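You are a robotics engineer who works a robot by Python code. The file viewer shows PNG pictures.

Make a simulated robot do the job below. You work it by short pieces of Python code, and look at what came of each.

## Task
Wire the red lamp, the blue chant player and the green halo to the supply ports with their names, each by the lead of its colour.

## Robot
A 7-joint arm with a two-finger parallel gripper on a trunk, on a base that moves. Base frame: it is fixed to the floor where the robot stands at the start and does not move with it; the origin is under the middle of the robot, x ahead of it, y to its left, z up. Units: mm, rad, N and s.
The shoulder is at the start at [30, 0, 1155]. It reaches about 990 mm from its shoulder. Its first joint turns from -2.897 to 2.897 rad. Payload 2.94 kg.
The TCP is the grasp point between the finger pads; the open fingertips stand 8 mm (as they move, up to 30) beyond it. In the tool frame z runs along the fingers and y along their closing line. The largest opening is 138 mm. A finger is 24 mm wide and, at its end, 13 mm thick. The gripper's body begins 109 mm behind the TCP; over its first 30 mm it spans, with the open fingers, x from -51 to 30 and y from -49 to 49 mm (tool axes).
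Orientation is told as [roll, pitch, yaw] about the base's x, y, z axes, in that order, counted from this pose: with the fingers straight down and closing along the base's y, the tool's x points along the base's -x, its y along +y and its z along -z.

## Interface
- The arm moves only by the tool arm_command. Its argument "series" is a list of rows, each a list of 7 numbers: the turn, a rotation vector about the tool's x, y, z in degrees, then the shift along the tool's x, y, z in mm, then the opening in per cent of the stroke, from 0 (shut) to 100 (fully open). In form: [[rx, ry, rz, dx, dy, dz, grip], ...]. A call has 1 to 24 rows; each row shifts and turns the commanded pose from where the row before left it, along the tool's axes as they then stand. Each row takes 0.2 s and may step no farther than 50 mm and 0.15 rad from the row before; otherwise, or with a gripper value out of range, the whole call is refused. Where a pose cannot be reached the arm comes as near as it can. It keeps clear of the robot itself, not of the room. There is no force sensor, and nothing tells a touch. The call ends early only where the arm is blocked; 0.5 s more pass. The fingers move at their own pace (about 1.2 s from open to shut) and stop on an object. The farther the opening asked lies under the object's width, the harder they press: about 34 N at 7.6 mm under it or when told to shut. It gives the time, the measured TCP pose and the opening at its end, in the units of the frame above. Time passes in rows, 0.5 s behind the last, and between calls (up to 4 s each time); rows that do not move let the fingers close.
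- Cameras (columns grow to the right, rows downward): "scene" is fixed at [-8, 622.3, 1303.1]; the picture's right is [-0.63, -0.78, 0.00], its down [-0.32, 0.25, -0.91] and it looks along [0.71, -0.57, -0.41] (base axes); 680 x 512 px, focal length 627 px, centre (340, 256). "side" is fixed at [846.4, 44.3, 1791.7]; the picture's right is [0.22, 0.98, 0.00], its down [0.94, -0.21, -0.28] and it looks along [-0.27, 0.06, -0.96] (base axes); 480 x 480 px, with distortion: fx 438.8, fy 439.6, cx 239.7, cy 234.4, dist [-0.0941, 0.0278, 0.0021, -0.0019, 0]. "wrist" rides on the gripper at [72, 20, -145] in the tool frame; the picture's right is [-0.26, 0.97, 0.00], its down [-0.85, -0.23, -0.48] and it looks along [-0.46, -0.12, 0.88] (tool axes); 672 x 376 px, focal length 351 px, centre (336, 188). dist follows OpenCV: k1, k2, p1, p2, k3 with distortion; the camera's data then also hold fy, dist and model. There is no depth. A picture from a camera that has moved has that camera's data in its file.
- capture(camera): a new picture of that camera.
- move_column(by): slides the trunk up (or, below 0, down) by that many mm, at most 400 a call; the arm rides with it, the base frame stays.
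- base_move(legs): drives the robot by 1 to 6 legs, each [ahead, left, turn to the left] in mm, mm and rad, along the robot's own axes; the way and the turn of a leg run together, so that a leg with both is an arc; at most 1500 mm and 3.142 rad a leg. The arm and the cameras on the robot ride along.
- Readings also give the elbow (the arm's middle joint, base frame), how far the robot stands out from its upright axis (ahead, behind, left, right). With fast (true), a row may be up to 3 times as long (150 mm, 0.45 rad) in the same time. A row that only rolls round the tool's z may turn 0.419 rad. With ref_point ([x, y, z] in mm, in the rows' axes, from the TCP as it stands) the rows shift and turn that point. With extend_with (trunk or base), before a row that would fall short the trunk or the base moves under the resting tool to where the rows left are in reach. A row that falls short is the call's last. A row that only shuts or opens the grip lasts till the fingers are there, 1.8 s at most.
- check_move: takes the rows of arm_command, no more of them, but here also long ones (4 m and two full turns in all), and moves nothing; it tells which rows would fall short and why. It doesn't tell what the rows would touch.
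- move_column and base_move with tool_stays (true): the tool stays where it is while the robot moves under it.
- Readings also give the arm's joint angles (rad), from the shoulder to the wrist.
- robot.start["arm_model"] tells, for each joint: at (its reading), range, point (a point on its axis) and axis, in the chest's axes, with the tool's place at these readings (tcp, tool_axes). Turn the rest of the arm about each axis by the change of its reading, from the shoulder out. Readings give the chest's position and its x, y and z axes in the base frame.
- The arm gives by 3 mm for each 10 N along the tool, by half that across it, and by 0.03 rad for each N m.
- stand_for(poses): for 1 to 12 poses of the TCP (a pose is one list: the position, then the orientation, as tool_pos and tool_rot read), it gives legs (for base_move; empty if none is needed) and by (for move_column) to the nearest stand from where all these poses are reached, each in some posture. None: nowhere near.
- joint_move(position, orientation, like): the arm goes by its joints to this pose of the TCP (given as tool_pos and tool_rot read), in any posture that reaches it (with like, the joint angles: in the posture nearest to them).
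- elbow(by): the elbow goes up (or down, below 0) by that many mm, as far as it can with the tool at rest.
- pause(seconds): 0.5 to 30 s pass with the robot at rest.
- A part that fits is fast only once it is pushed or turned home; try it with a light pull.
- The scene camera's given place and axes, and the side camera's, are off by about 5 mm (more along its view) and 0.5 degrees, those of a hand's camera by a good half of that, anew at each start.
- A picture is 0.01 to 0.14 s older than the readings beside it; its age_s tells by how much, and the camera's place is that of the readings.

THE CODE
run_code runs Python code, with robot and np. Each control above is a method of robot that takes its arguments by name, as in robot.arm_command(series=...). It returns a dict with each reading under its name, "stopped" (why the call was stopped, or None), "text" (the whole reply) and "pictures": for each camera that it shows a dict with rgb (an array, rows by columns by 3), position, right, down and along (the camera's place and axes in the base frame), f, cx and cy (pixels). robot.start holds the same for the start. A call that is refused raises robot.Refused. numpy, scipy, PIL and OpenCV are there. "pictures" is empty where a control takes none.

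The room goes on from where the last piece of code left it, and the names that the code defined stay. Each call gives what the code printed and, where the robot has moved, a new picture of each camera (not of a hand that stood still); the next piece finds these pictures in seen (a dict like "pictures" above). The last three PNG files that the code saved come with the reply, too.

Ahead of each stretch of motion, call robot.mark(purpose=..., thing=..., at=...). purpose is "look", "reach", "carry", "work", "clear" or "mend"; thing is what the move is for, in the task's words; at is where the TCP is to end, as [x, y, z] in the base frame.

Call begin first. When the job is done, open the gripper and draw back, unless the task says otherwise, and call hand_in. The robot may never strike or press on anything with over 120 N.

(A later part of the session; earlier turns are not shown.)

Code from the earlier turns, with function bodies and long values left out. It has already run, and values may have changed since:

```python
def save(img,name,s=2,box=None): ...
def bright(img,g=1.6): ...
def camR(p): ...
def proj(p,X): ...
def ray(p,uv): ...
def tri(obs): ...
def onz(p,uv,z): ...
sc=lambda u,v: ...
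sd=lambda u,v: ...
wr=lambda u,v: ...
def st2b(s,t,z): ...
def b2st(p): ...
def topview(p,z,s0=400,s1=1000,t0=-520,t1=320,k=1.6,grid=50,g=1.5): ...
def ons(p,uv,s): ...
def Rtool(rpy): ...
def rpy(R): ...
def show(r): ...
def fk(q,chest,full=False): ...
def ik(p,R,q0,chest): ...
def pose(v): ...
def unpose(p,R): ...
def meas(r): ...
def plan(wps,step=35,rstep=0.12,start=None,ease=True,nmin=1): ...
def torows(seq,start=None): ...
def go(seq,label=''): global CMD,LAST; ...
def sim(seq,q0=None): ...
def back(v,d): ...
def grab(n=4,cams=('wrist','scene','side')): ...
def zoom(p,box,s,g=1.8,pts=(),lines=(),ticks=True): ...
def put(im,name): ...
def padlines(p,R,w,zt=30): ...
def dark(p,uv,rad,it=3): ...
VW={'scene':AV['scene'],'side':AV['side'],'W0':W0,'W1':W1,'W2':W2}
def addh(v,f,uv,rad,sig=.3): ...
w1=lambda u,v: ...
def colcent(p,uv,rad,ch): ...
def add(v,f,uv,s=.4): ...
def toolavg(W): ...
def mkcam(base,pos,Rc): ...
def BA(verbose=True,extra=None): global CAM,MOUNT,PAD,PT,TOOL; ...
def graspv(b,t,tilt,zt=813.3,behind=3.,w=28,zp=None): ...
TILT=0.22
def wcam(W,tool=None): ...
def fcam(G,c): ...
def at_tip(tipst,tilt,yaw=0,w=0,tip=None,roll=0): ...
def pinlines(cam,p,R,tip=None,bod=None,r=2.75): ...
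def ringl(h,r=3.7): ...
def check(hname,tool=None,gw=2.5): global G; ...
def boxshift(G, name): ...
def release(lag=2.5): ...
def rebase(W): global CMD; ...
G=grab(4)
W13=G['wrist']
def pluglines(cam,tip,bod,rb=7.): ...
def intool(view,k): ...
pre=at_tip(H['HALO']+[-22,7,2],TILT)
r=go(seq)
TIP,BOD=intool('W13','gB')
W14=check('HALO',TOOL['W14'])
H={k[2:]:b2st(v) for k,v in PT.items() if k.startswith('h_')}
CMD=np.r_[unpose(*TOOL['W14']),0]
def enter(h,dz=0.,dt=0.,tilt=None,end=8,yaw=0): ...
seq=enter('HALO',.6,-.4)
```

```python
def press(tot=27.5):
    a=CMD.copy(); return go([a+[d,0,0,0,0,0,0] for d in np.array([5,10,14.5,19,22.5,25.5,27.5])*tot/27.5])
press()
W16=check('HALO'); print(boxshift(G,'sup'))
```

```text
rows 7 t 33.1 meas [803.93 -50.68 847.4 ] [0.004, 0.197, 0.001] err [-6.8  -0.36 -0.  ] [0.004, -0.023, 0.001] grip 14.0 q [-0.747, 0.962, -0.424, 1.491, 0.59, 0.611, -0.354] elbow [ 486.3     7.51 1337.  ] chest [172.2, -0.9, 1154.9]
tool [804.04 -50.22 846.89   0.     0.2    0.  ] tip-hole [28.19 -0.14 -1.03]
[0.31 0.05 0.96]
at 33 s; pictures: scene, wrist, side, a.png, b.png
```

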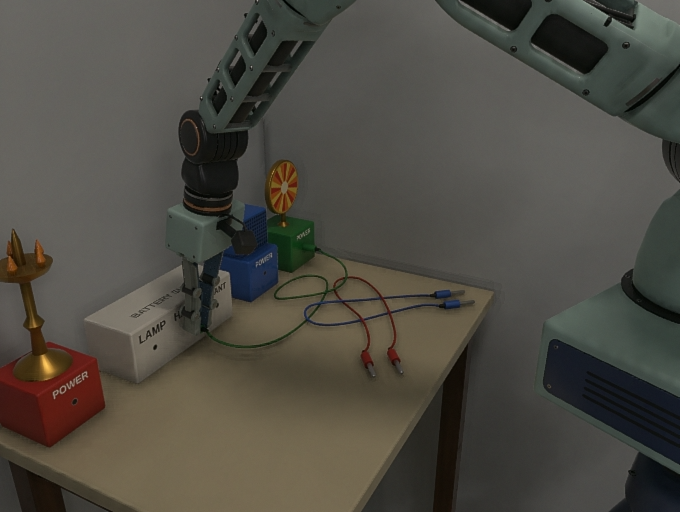

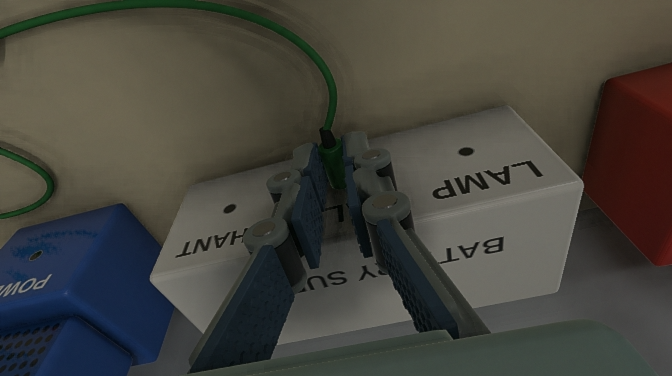

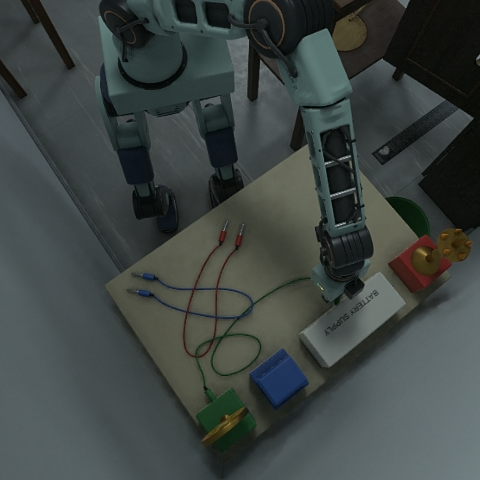

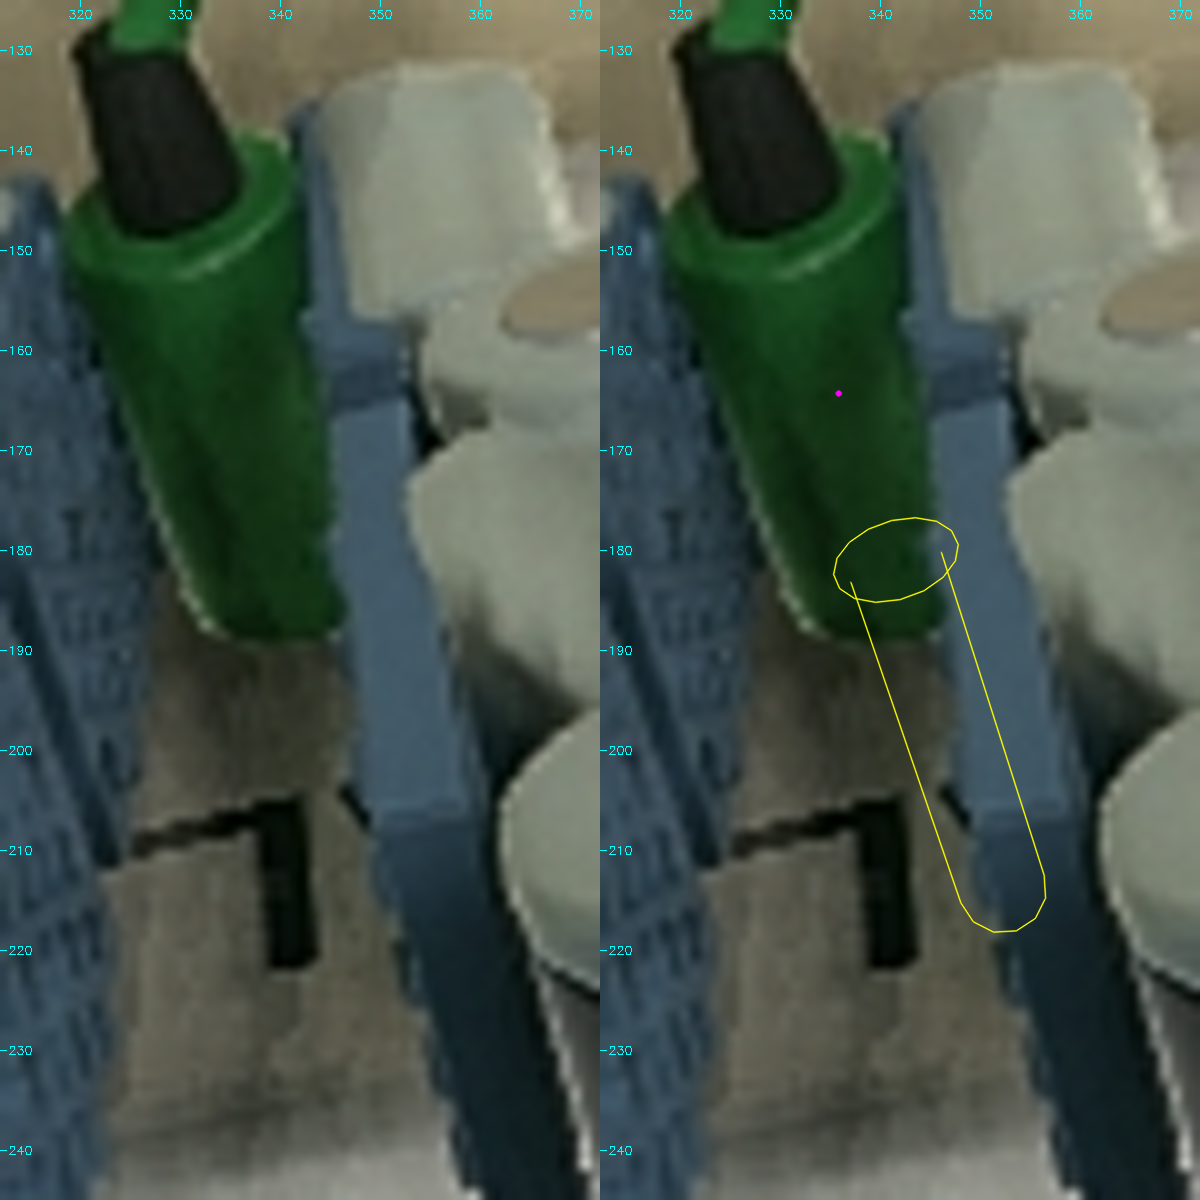

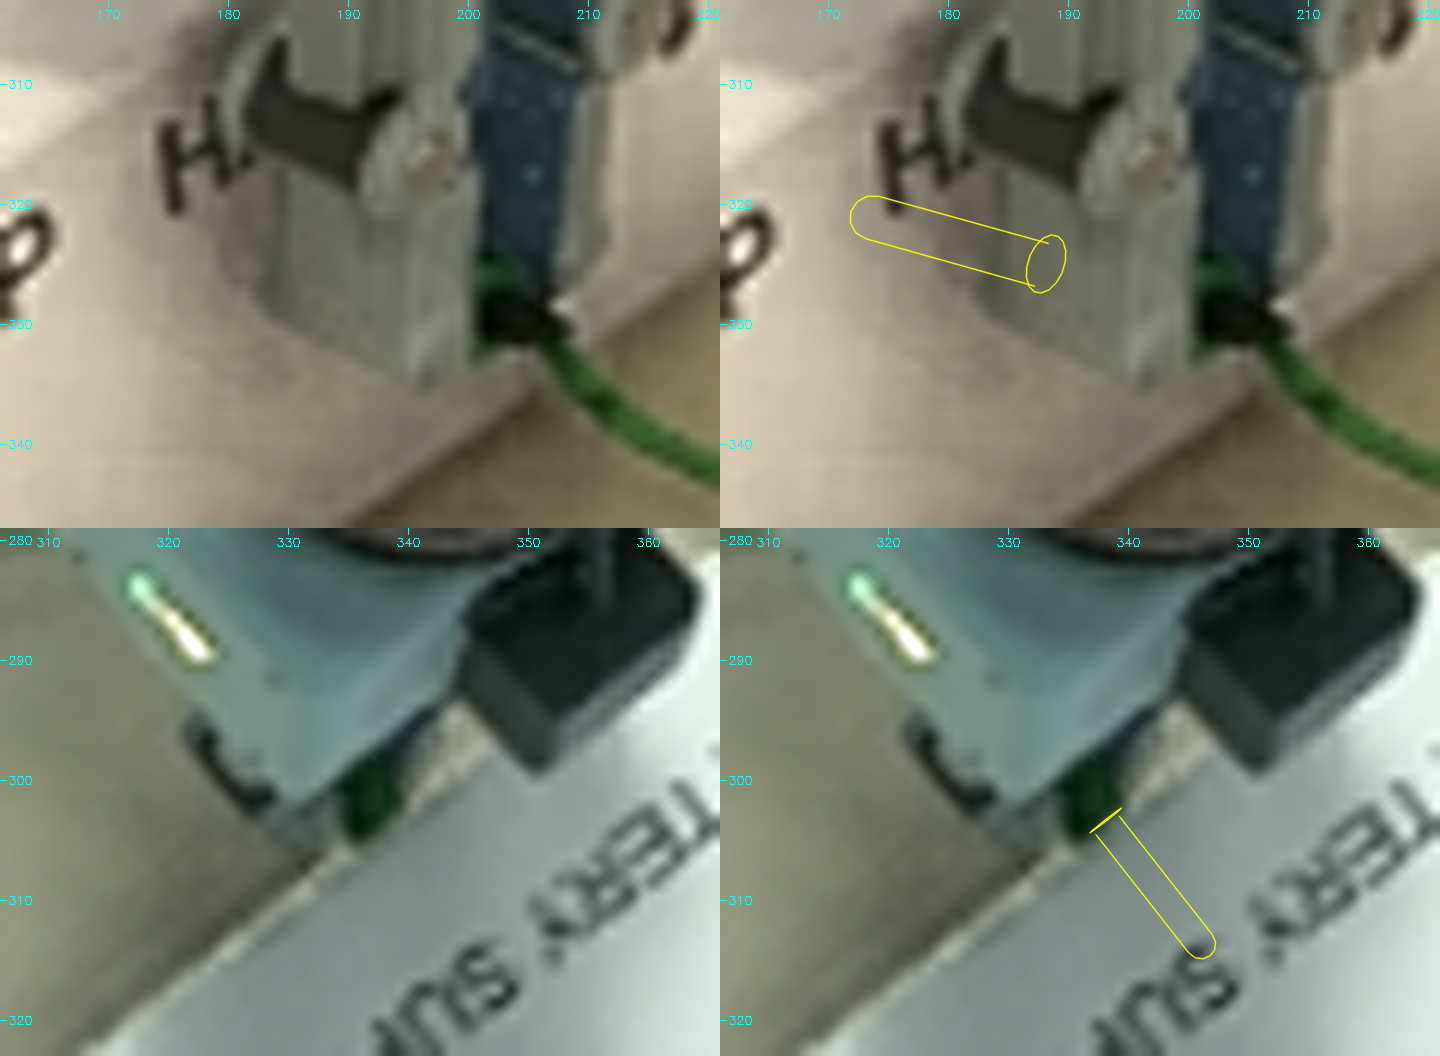

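```python
def pull(h,tot=10):
    a=CMD.copy(); go([a+[d,0,0,0,0,0,0] for d in (-.45*tot,-.8*tot,-tot)])
    global G
    G=grab(4); W=G['wrist']; p,R=toolavg(W); print('tip-hole',b2st(p+R@TIP)-b2st(PT['h_'+h])); return W
W17=pull('HALO')
for W in (W16,W17): print(dark(W,proj(wcam(W),PT['h_LAMP']),10),dark(W,proj(wcam(W),PT['h_CHANT']),9))
put(topview(fcam(G,'side'),783,450,900,-470,230,2),'a.png')
```

```text
rows 3 t 34.0 meas [802.91 -51.   847.5 ] [0.001, 0.223, 0.0] err [ 2.19 -0.68  0.1 ] [0.001, 0.003, 0.0] grip 14.0 q [-0.747, 0.939, -0.41, 1.532, 0.599, 0.56, -0.372] elbow [ 484.02    7.53 1343.2 ] chest [173.6, 1.3, 1154.6]
tip-hole [28.05 -1.19  0.64]
[466.17 151.66] [229.83 208.77]
[465.72 150.85] [230.18 207.76]
at 34 s; pictures: scene, wrist, side, a.png
```

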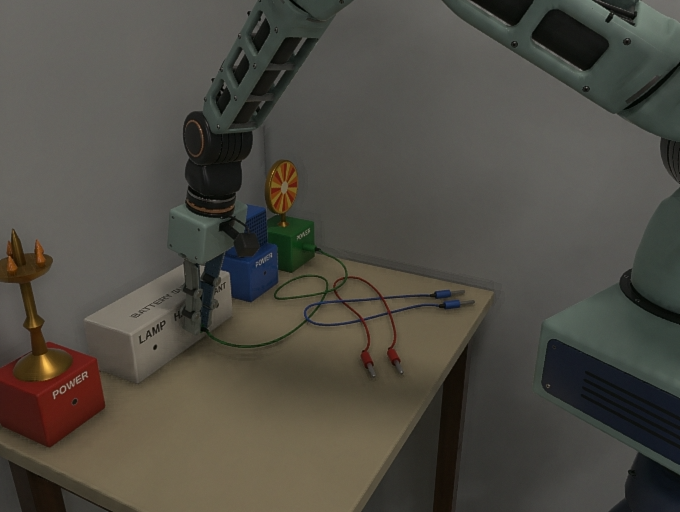

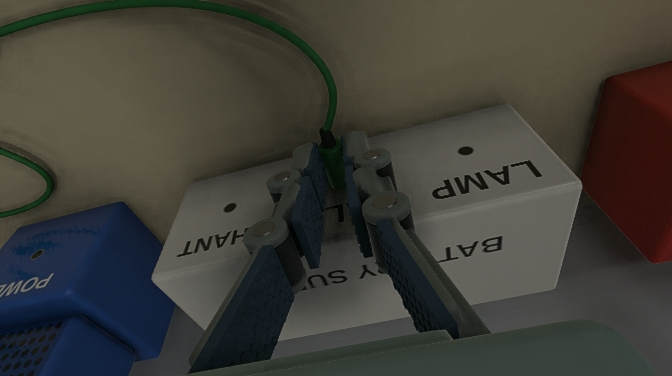

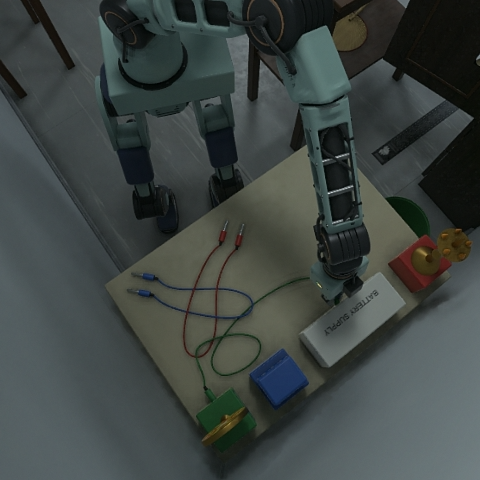

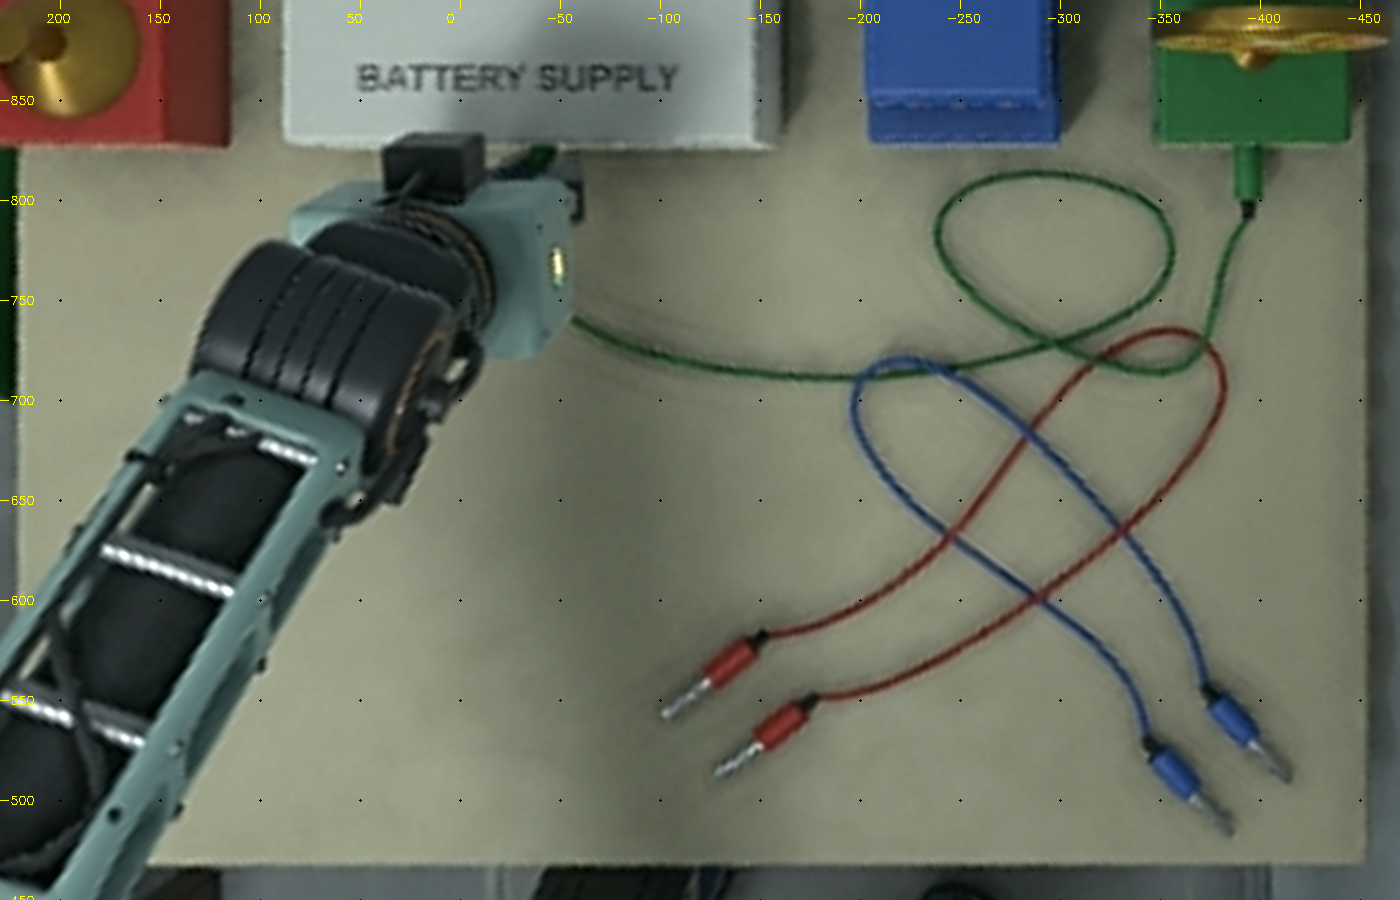

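```python
ZG=813.4
rel=release(2.5); up=back(rel[-1],45)
gr=graspv(PT['rA_b'],PT['rA_t'],TILT,zt=ZG); pre=back(gr,26); print(gr)
robot.mark(purpose='clear',thing='green lead',at=list(map(float,pose(up)[0])))
go(rel+plan([up],start=rel[-1],step=25,ease=False))
G=grab(4); WR2=G['wrist']; GR2=G; rebase(WR2)
put(zoom(wcam(WR2),(270,60,440,240),6,2.2),'b.png')
seq=plan([[745,-62,900,0,TILT,.3,28],[650,-112,890,0,TILT,1.35,28],[586,-150,858,0,TILT,gr[5]-.06,28],pre],step=40,rstep=.14); print(len(seq)); sim(seq)
print(robot.check_move(series=torows(seq))['text'])
robot.mark(purpose='reach',thing='red lead',at=list(map(float,pose(gr)[0])))
go(seq)
G=grab(4); W18=G['wrist']; p,R=toolavg(W18); print(unpose(p,R))
c=wcam(W18)
put(zoom(c,(290,90,430,230),8,2,lines=pluglines(c,PT['rA_t'],PT['rA_b'])+pluglines(c,PT['rB_t'],PT['rB_b'])),'a.png')
```

```text
[ 575.83 -143.32  813.4     0.      0.22    2.24   28.  ]
 rows 4 t 35.3 meas [792.65 -50.75 890.3 ] [-0.001, 0.22, 0.002] err [-0.76 -0.43 -1.02] [-0.001, -0.0, 0.002] grip 27.4 q [-0.792, 0.846, -0.469, 1.576, 0.574, 0.627, -0.354] elbow [ 462.93   11.99 1370.3 ] chest [173.1, 0.5, 1154.2]
18
q [-0.03  0.72  0.16  1.98  0.05  0.63 -2.54] e 0.0 elbow [ 431.33 -175.58 1402.71] wrist [ 616.22 -194.29 1104.22]
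every row is in reach
 rows 18 t 39.2 meas [ 579.28 -146.07  838.4 ] [-0.006, 0.221, 2.242] err [-0.08  1.7  -0.37] [-0.006, 0.001, 0.001] grip 27.4 q [-0.019, 0.723, 0.169, 1.977, 0.044, 0.627, -2.536] elbow [ 430.1  -178.82 1404.6 ] chest [173.8, -0.1, 1155.8]
[ 579.82 -145.71  838.91   -0.      0.22    2.24]
at 39 s; pictures: scene, wrist, side, b.png, a.png
```

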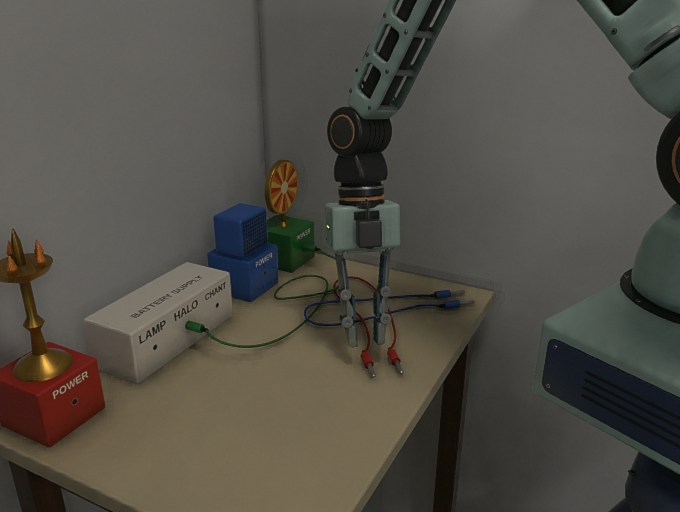

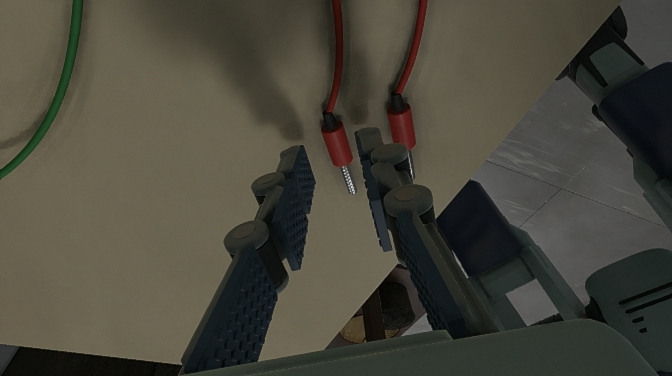

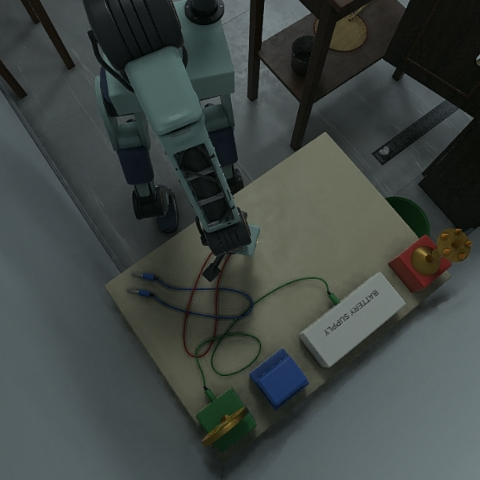

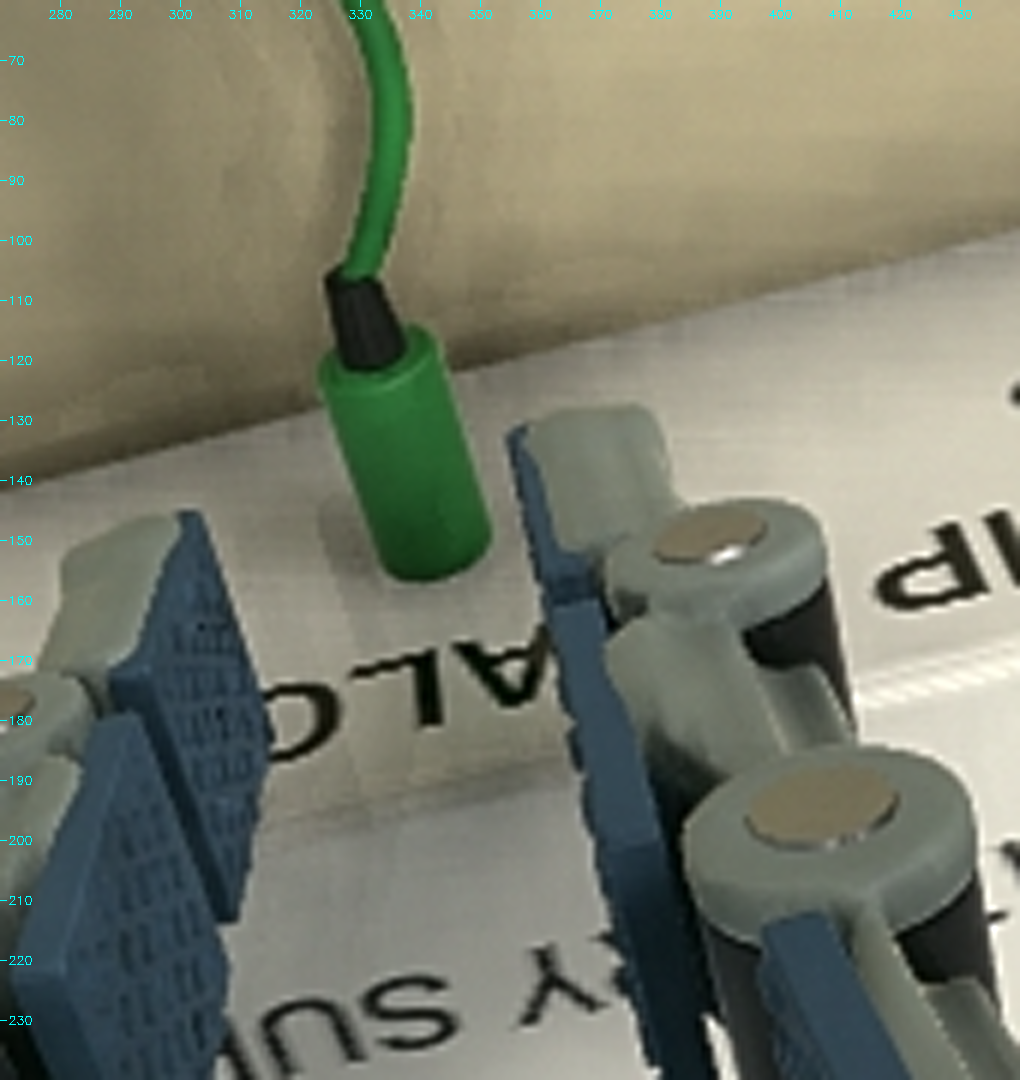

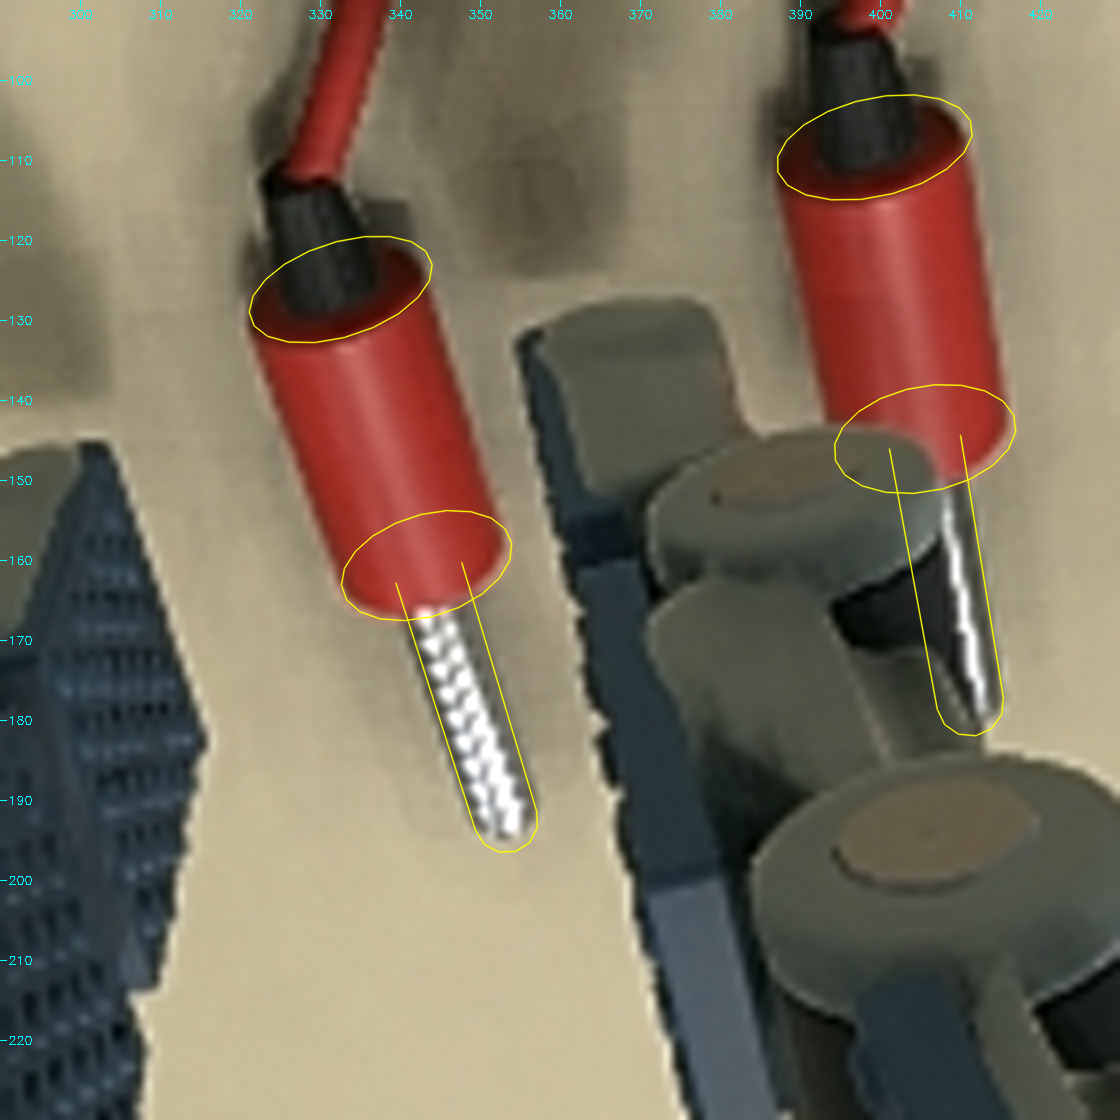

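```python
VW['W18']=W18; c=wcam(W18)
add('W18','rA_t',(352.7,191.4),.5); add('W18','rA_b',proj(c,PT['rA_b'])+[-.4,-.4],.6); add('W18','rB_b',proj(c,PT['rB_b'])+[-.3,-.4],.6)
BA(('rA','rB'))
CMD=np.r_[unpose(*TOOL['W18']),28]
gr=graspv(PT['rA_b'],PT['rA_t'],TILT,zt=ZG-.2); print(CMD,gr)
robot.mark(purpose='reach',thing='red lead',at=list(map(float,pose(gr)[0])))
go(plan([gr],step=12))
def lookgrasp(k):
    global G
    G=grab(4); W=G['wrist']; p,R=toolavg(W); print(unpose(p,R))
    c=wcam(W,(p,R)); print('pred',proj(c,PT[k+'_t']),proj(c,PT[k+'_b']))
    put(np.hstack([zoom(c,(305,120,375,230),10,2),zoom(c,(305,120,375,230),10,2,lines=pluglines(c,PT[k+'_t'],PT[k+'_b']))]),'a.png')
    return W
W19=lookgrasp('rA')
```

```text
cost 30.121436736251084 scene [  7.12  -3.55 -10.15  -1.2   -0.22   4.11] side [ 0.58  0.64  2.5   0.81 -1.19 -3.94] 
mount [ 2.05  1.27 -3.7  -2.3   0.27  1.03] [0.43 0.36 1.47 1.53 1.57 1.24] pad [11.98 14.48 29.05]
rA_b [ 570.41 -136.39  786.9 ] [0.44 0.43 1.66]
rA_t [ 545.02 -104.44  786.99] [0.49 0.47 1.69]
rB_b [ 539.31 -161.52  786.94] [0.46 0.43 1.66]
rB_t [ 513.77 -129.9   787.11] [0.7  0.81 2.  ]
big []
view corr {'W12': [-0.3, -0.0, 0.2, 0.2, -0.2, -0.3], 'W13': [-0.4, -0.1, -0.1, -0.3, 0.1, -0.4], 'W14': [-0.3, 0.1, -0.2, 0.3, 0.2, -0.2], 'W18': [-0.1, -0.0, 0.1, -0.1, -0.1, -0.0]}
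[ 579.67 -145.68  838.99   -0.      0.22    2.24   28.  ] [ 575.94 -143.34  813.2     0.      0.22    2.24   28.  ]
 rows 4 t 40.2 meas [ 577.47 -143.96  813.9 ] [0.006, 0.217, 2.236] err [ 1.54 -0.62  0.7 ] [0.006, -0.003, -0.006] grip 27.4 q [-0.037, 0.778, 0.157, 1.976, 0.026, 0.571, -2.517] elbow [ 445.36 -176.9  1389.2 ] chest [173.7, -0.2, 1155.8]
[ 576.93 -143.24  813.74    0.01    0.22    2.24]
pred [353.84 214.53] [337.07 164.24]
at 40 s; pictures: scene, wrist, side, a.png
```

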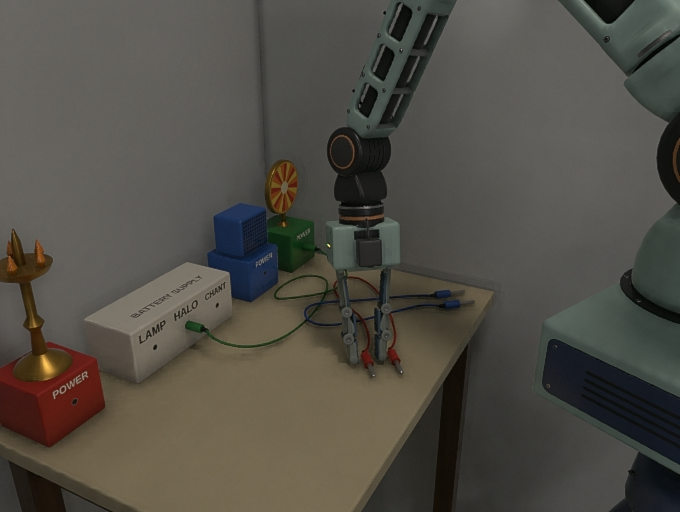

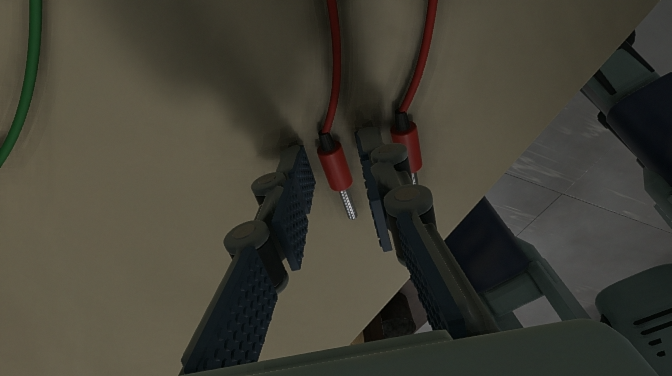

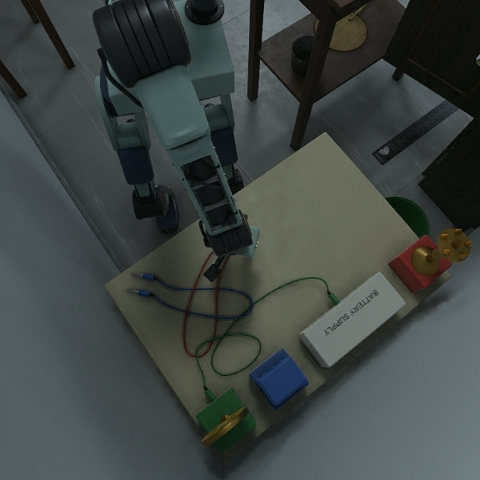

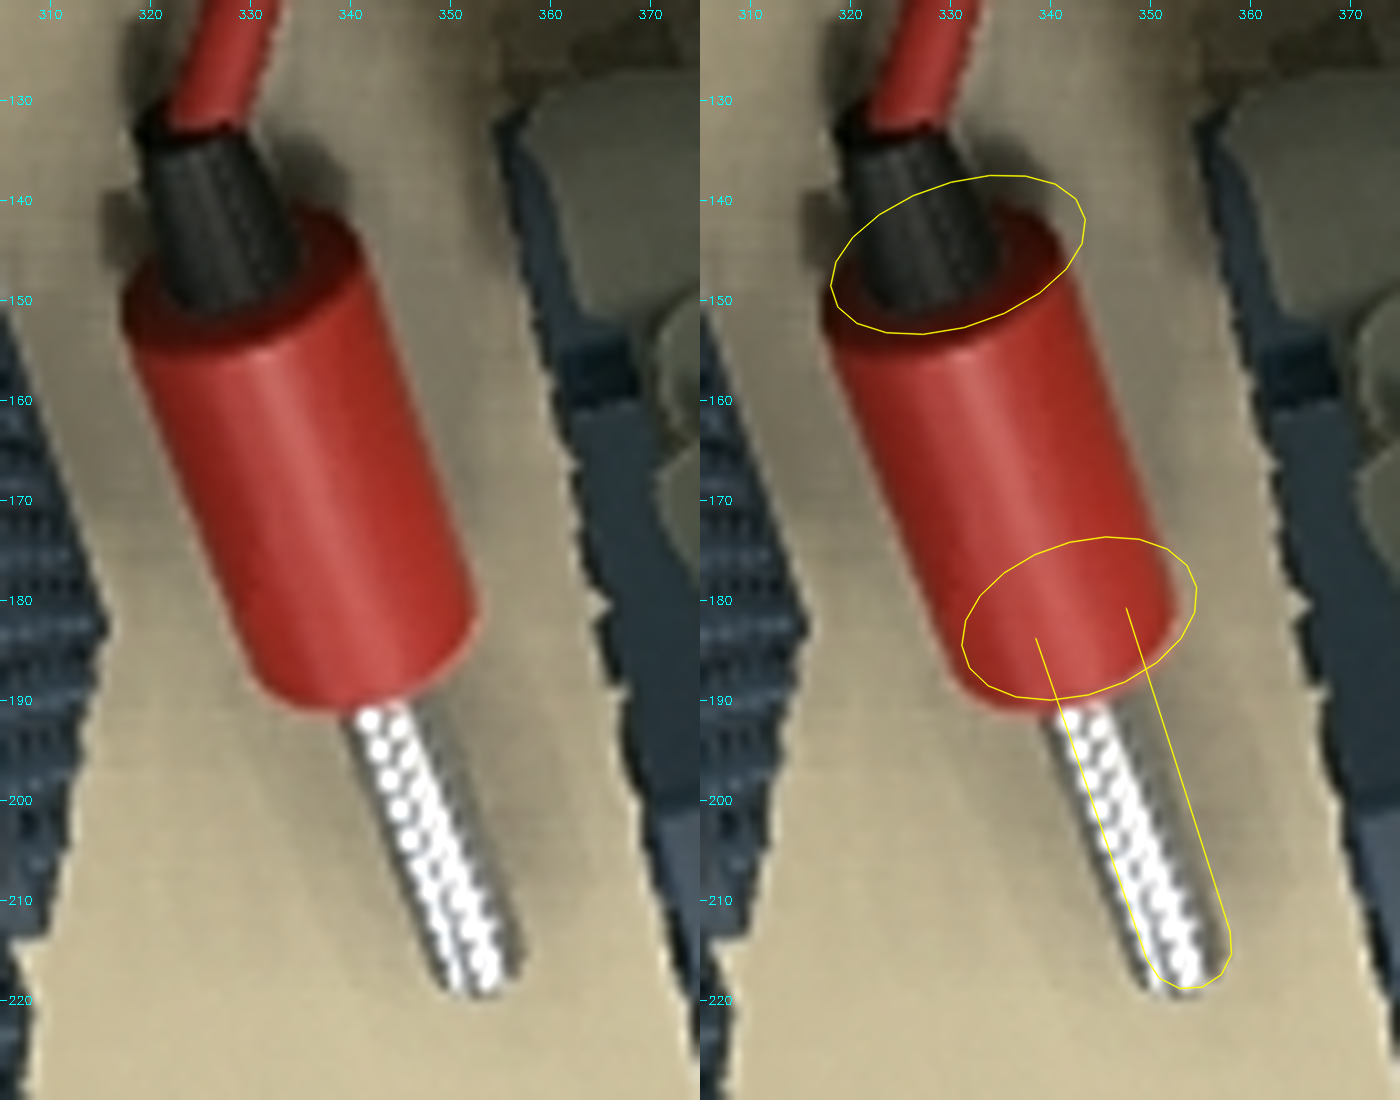

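```python
VW['W19']=W19
add('W19','rA_t',(352.6,215.5),.5); add('W19','rA_b',(335.4,165.9),.6)
BA(('h_L','rA'))
TIP,BOD=intool('W19','rA')
CMD=np.r_[unpose(*TOOL['W19']),0]
r=go([CMD.copy()])
assert 12<r['grip_width']<16
H={k[2:]:b2st(v) for k,v in PT.items() if k.startswith('h_')}
pre=at_tip(H['LAMP']+[-22,7,2],TILT); print(pre)
seq=plan([CMD+[4,8,26,0,0,-.15,0],[630,-50,852,0,TILT,1.3,0],[710,18,852,0,TILT,.3,0],pre],step=30,rstep=.135); print(len(seq)); sim(seq)
robot.mark(purpose='carry',thing='red lead',at=list(map(float,pose(pre)[0])))
r=go(seq)
W20=check('LAMP')
put(topview(fcam(G,'side'),783,450,900,-470,230,2),'c.png')
```

```text
cost 31.644226321078214 scene [  7.45  -3.57 -10.41  -1.24  -0.27   4.22] side [ 0.48  0.77  2.06  0.76 -1.26 -4.02] 
mount [ 2.04  1.32 -3.55 -2.17  0.25  1.02] [0.43 0.36 1.45 1.53 1.57 1.23] pad [11.97 14.47 29.14]
h_LAMP [825.17  20.12 819.57] [0.42 0.51 1.59]
rA_b [ 570.51 -136.07  786.99] [0.4  0.39 1.62]
rA_t [ 545.13 -104.26  787.04] [0.46 0.42 1.64]
big []
view corr {'W13': [-0.3, -0.1, -0.1, -0.3, 0.1, -0.3], 'W14': [-0.4, 0.1, -0.2, 0.3, 0.2, -0.3], 'W18': [-0.1, 0.2, 0.2, 0.1, -0.1, -0.0], 'W19': [-0.1, -0.6, -0.2, -0.1, 0.1, -0.1]}
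in tool [-43.63   0.1   36.77] [-3.88 -0.18 28.05] [ 576.6  -143.79  813.55    0.01    0.22    2.24]
 rows 1 t 41.0 meas [ 577.43 -144.06  814.  ] [0.006, 0.217, 2.236] err [ 0.84 -0.27  0.45] [-0.001, -0.0, 0.0] grip 13.8 q [-0.037, 0.778, 0.157, 1.977, 0.026, 0.569, -2.517] elbow [ 445.36 -176.9  1389.2 ] chest [173.6, -0.2, 1155.8]
[752.57  27.12 847.93   0.     0.22   0.     0.  ]
19
q [-1.01  0.89 -0.52  1.7   0.74  0.51 -0.34] e 0.0 elbow [ 444.37   70.6  1357.96] wrist [ 693.22   27.14 1113.38]
 rows 19 t 45.3 meas [751.    27.73 847.7 ] [0.002, 0.224, 0.004] err [-1.57  0.61 -0.23] [0.002, 0.004, 0.004] grip 14.0 q [-1.004, 0.885, -0.515, 1.712, 0.74, 0.499, -0.353] elbow [ 442.59   70.84 1359.  ] chest [173.1, 0.1, 1154.0]
tool [750.12  27.47 848.48   0.     0.22   0.  ] tip-hole [-24.33   7.62   2.8 ]
at 45 s; pictures: scene, wrist, side, a.png, b.png, c.png
```

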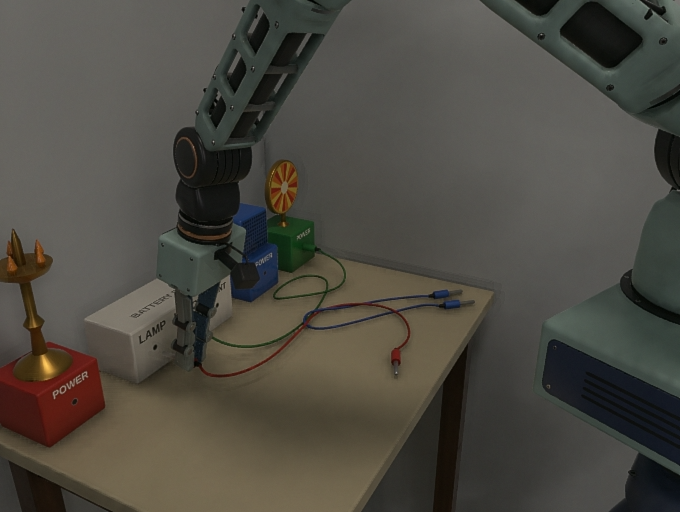

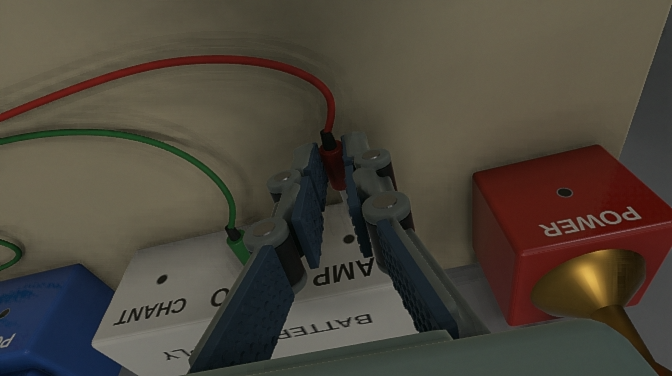

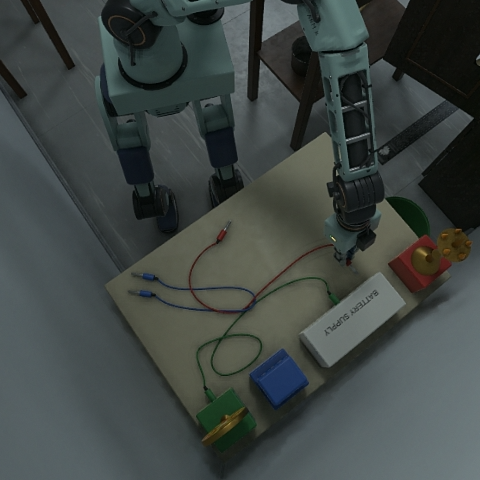

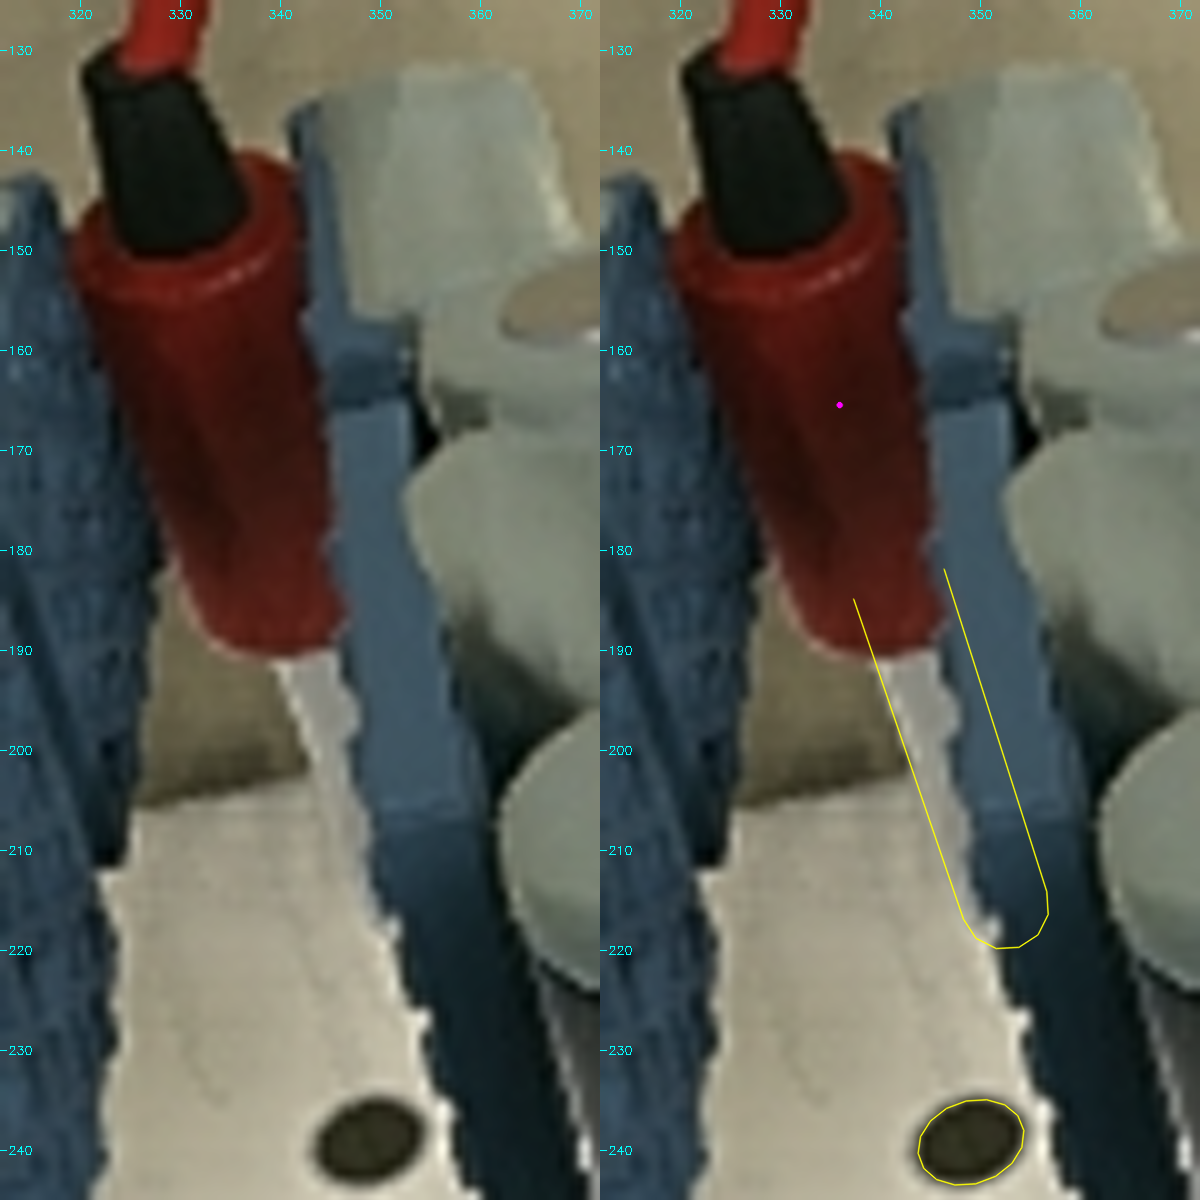

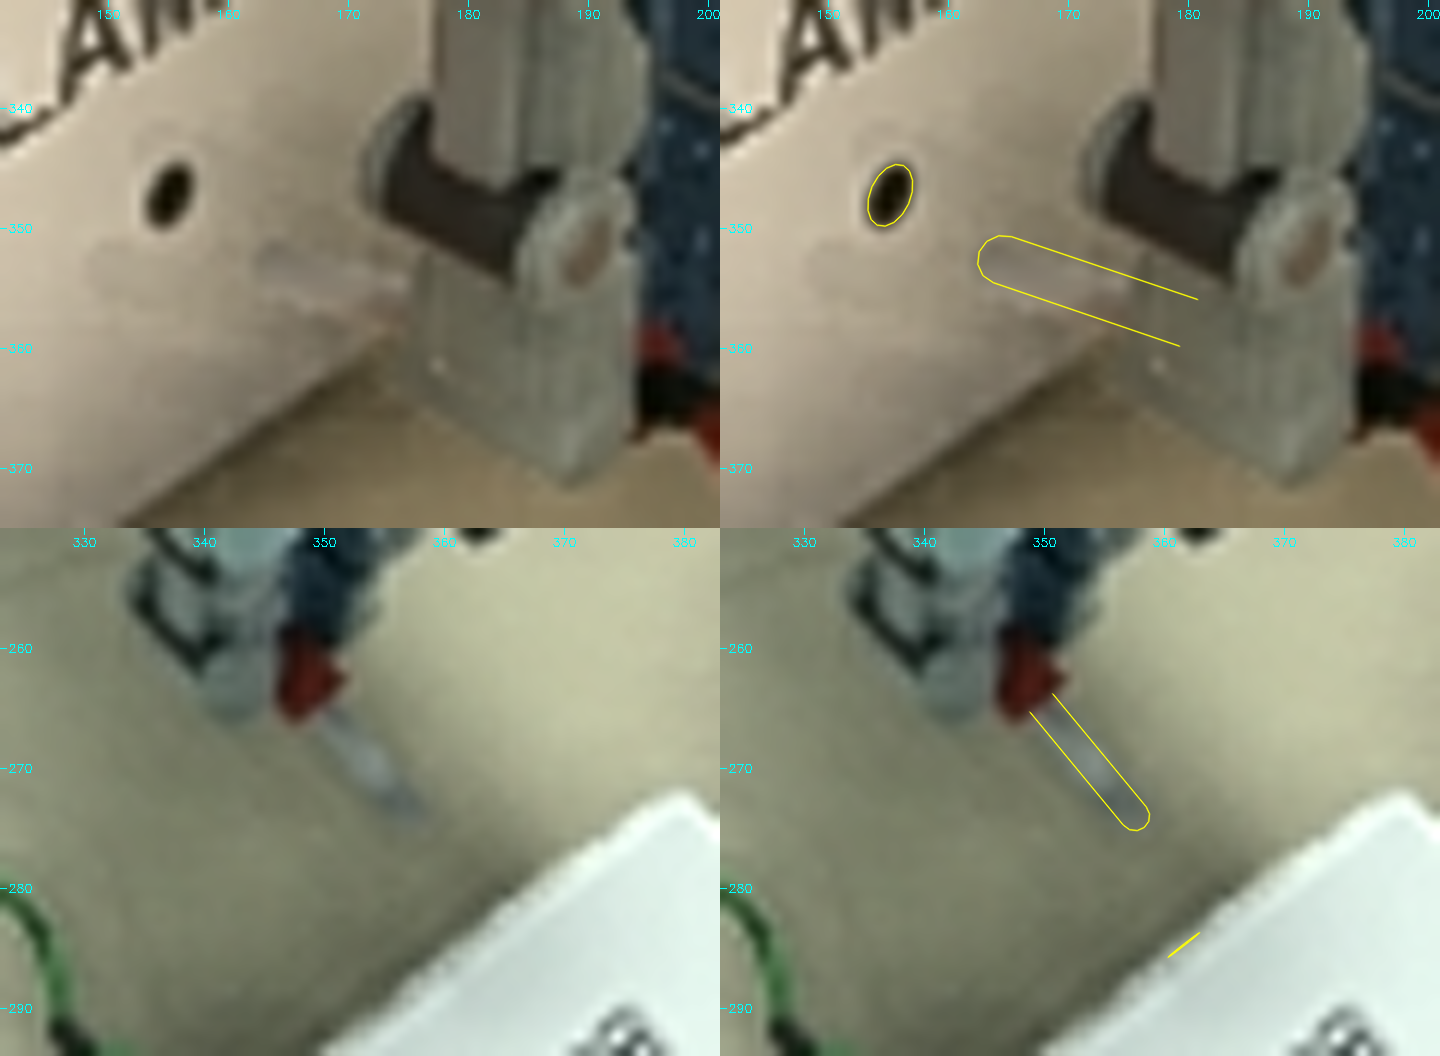

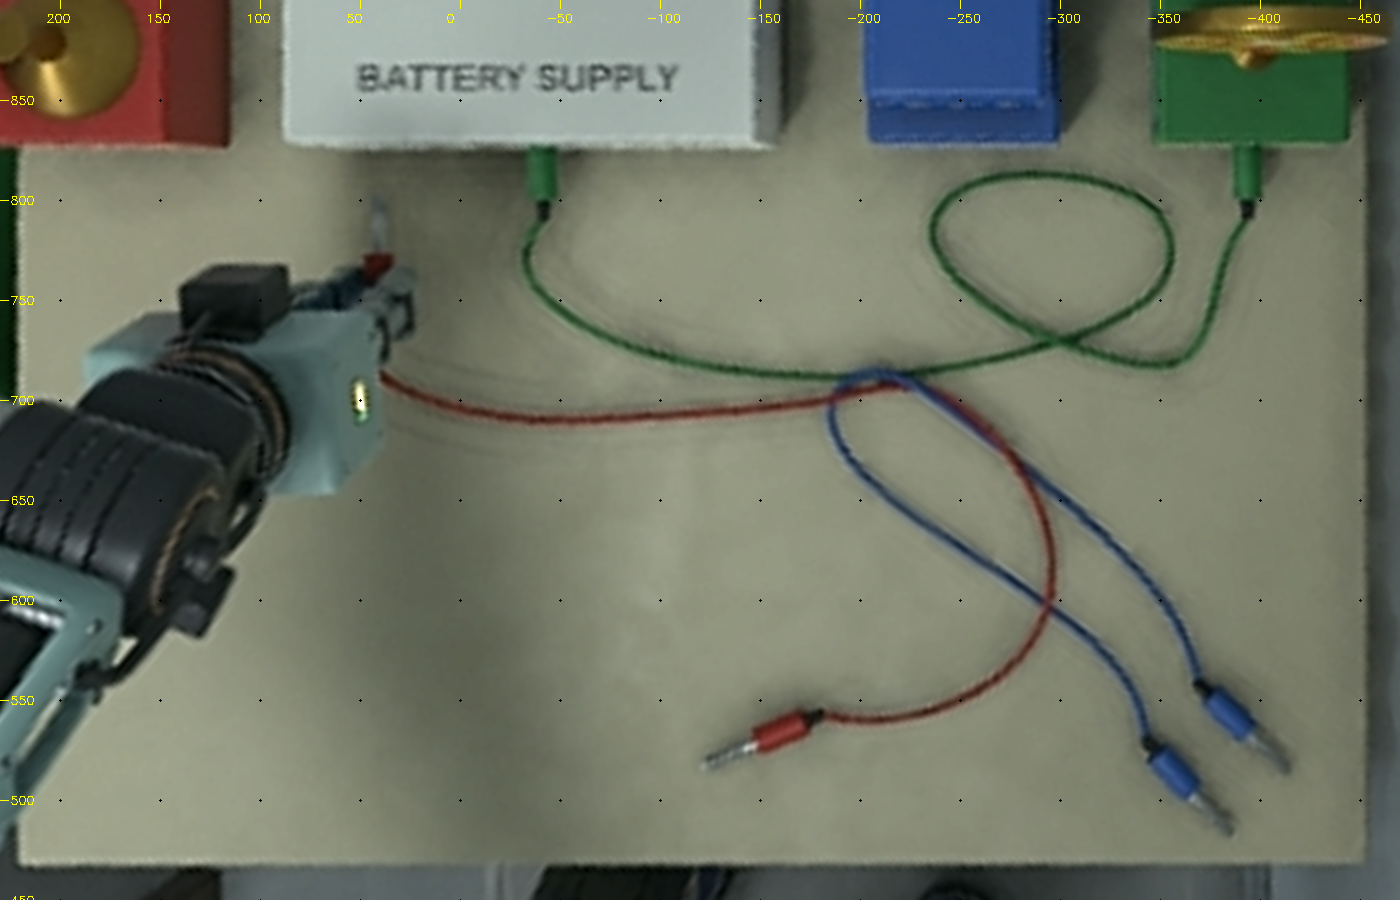

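```python
VW['W20']=W20
for h,rad in (('h_LAMP',7),('h_red',9),('h_CHANT',7)): addh('W20',h,proj(wcam(W20),PT[h]),rad)
BA('h_')
TIP,BOD=intool('W19','rA')
H={k[2:]:b2st(v) for k,v in PT.items() if k.startswith('h_')}
CMD=np.r_[unpose(*TOOL['W20']),0]
seq=enter('LAMP',.5,-.1)
robot.mark(purpose='work',thing='red lead',at=list(map(float,pose(at_tip(H['LAMP']+[27.5,0,0],TILT))[0])))
go(seq)
W21=check('LAMP')
```

```text
W20 h_LAMP [349.09 239.19] [348.98 239.18]
W20 h_red [564.56 192.55] [564.77 192.6 ]
W20 h_CHANT [162.48 279.49] [162.14 279.51]
cost 31.746544676820733 scene [  7.49  -3.59 -10.5   -1.28  -0.3    4.25] side [ 0.47  0.76  2.02  0.75 -1.25 -3.99] 
mount [ 2.02  1.35 -3.46 -2.1   0.36  1.14] [0.42 0.34 1.33 1.48 1.48 1.13] pad [11.97 14.47 29.17]
h_CHANT [ 825.16 -119.77  819.61] [0.6  0.44 1.47]
h_HALO [825.04 -49.78 819.66] [0.47 0.38 1.47]
h_LAMP [825.1   20.12 819.56] [0.37 0.41 1.45]
h_blue [ 825.42 -254.54  819.56] [0.4  0.46 1.44]
h_green [ 825.82 -389.68  819.59] [0.65 0.43 1.46]
h_red [824.81 160.19 819.65] [0.42 0.58 1.45]
big []
view corr {'W14': [-0.4, 0.0, -0.2, 0.4, 0.2, -0.2], 'W18': [-0.1, 0.2, 0.2, 0.0, -0.1, -0.0], 'W19': [-0.1, -0.6, -0.2, -0.1, 0.1, -0.1], 'W20': [0.1, 0.0, -0.1, 0.0, 0.0, -0.1]}
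in tool [-43.61   0.12  36.79] [-3.87 -0.16 28.06] [ 576.59 -143.78  813.55    0.01    0.22    2.24]
 rows 7 t 47.2 meas [781.68  20.48 846.3 ] [0.0, 0.216, -0.001] err [-0.83  0.47 -0.14] [0.0, -0.004, -0.001] grip 14.0 q [-0.963, 0.953, -0.529, 1.574, 0.712, 0.579, -0.318] elbow [ 459.08   66.11 1339.6 ] chest [172.9, 0.2, 1154.0]
tool [781.98  20.06 846.5    0.     0.22  -0.  ] tip-hole [ 7.39 -0.07  0.41]
at 47 s; pictures: scene, wrist, side, a.png, b.png
```

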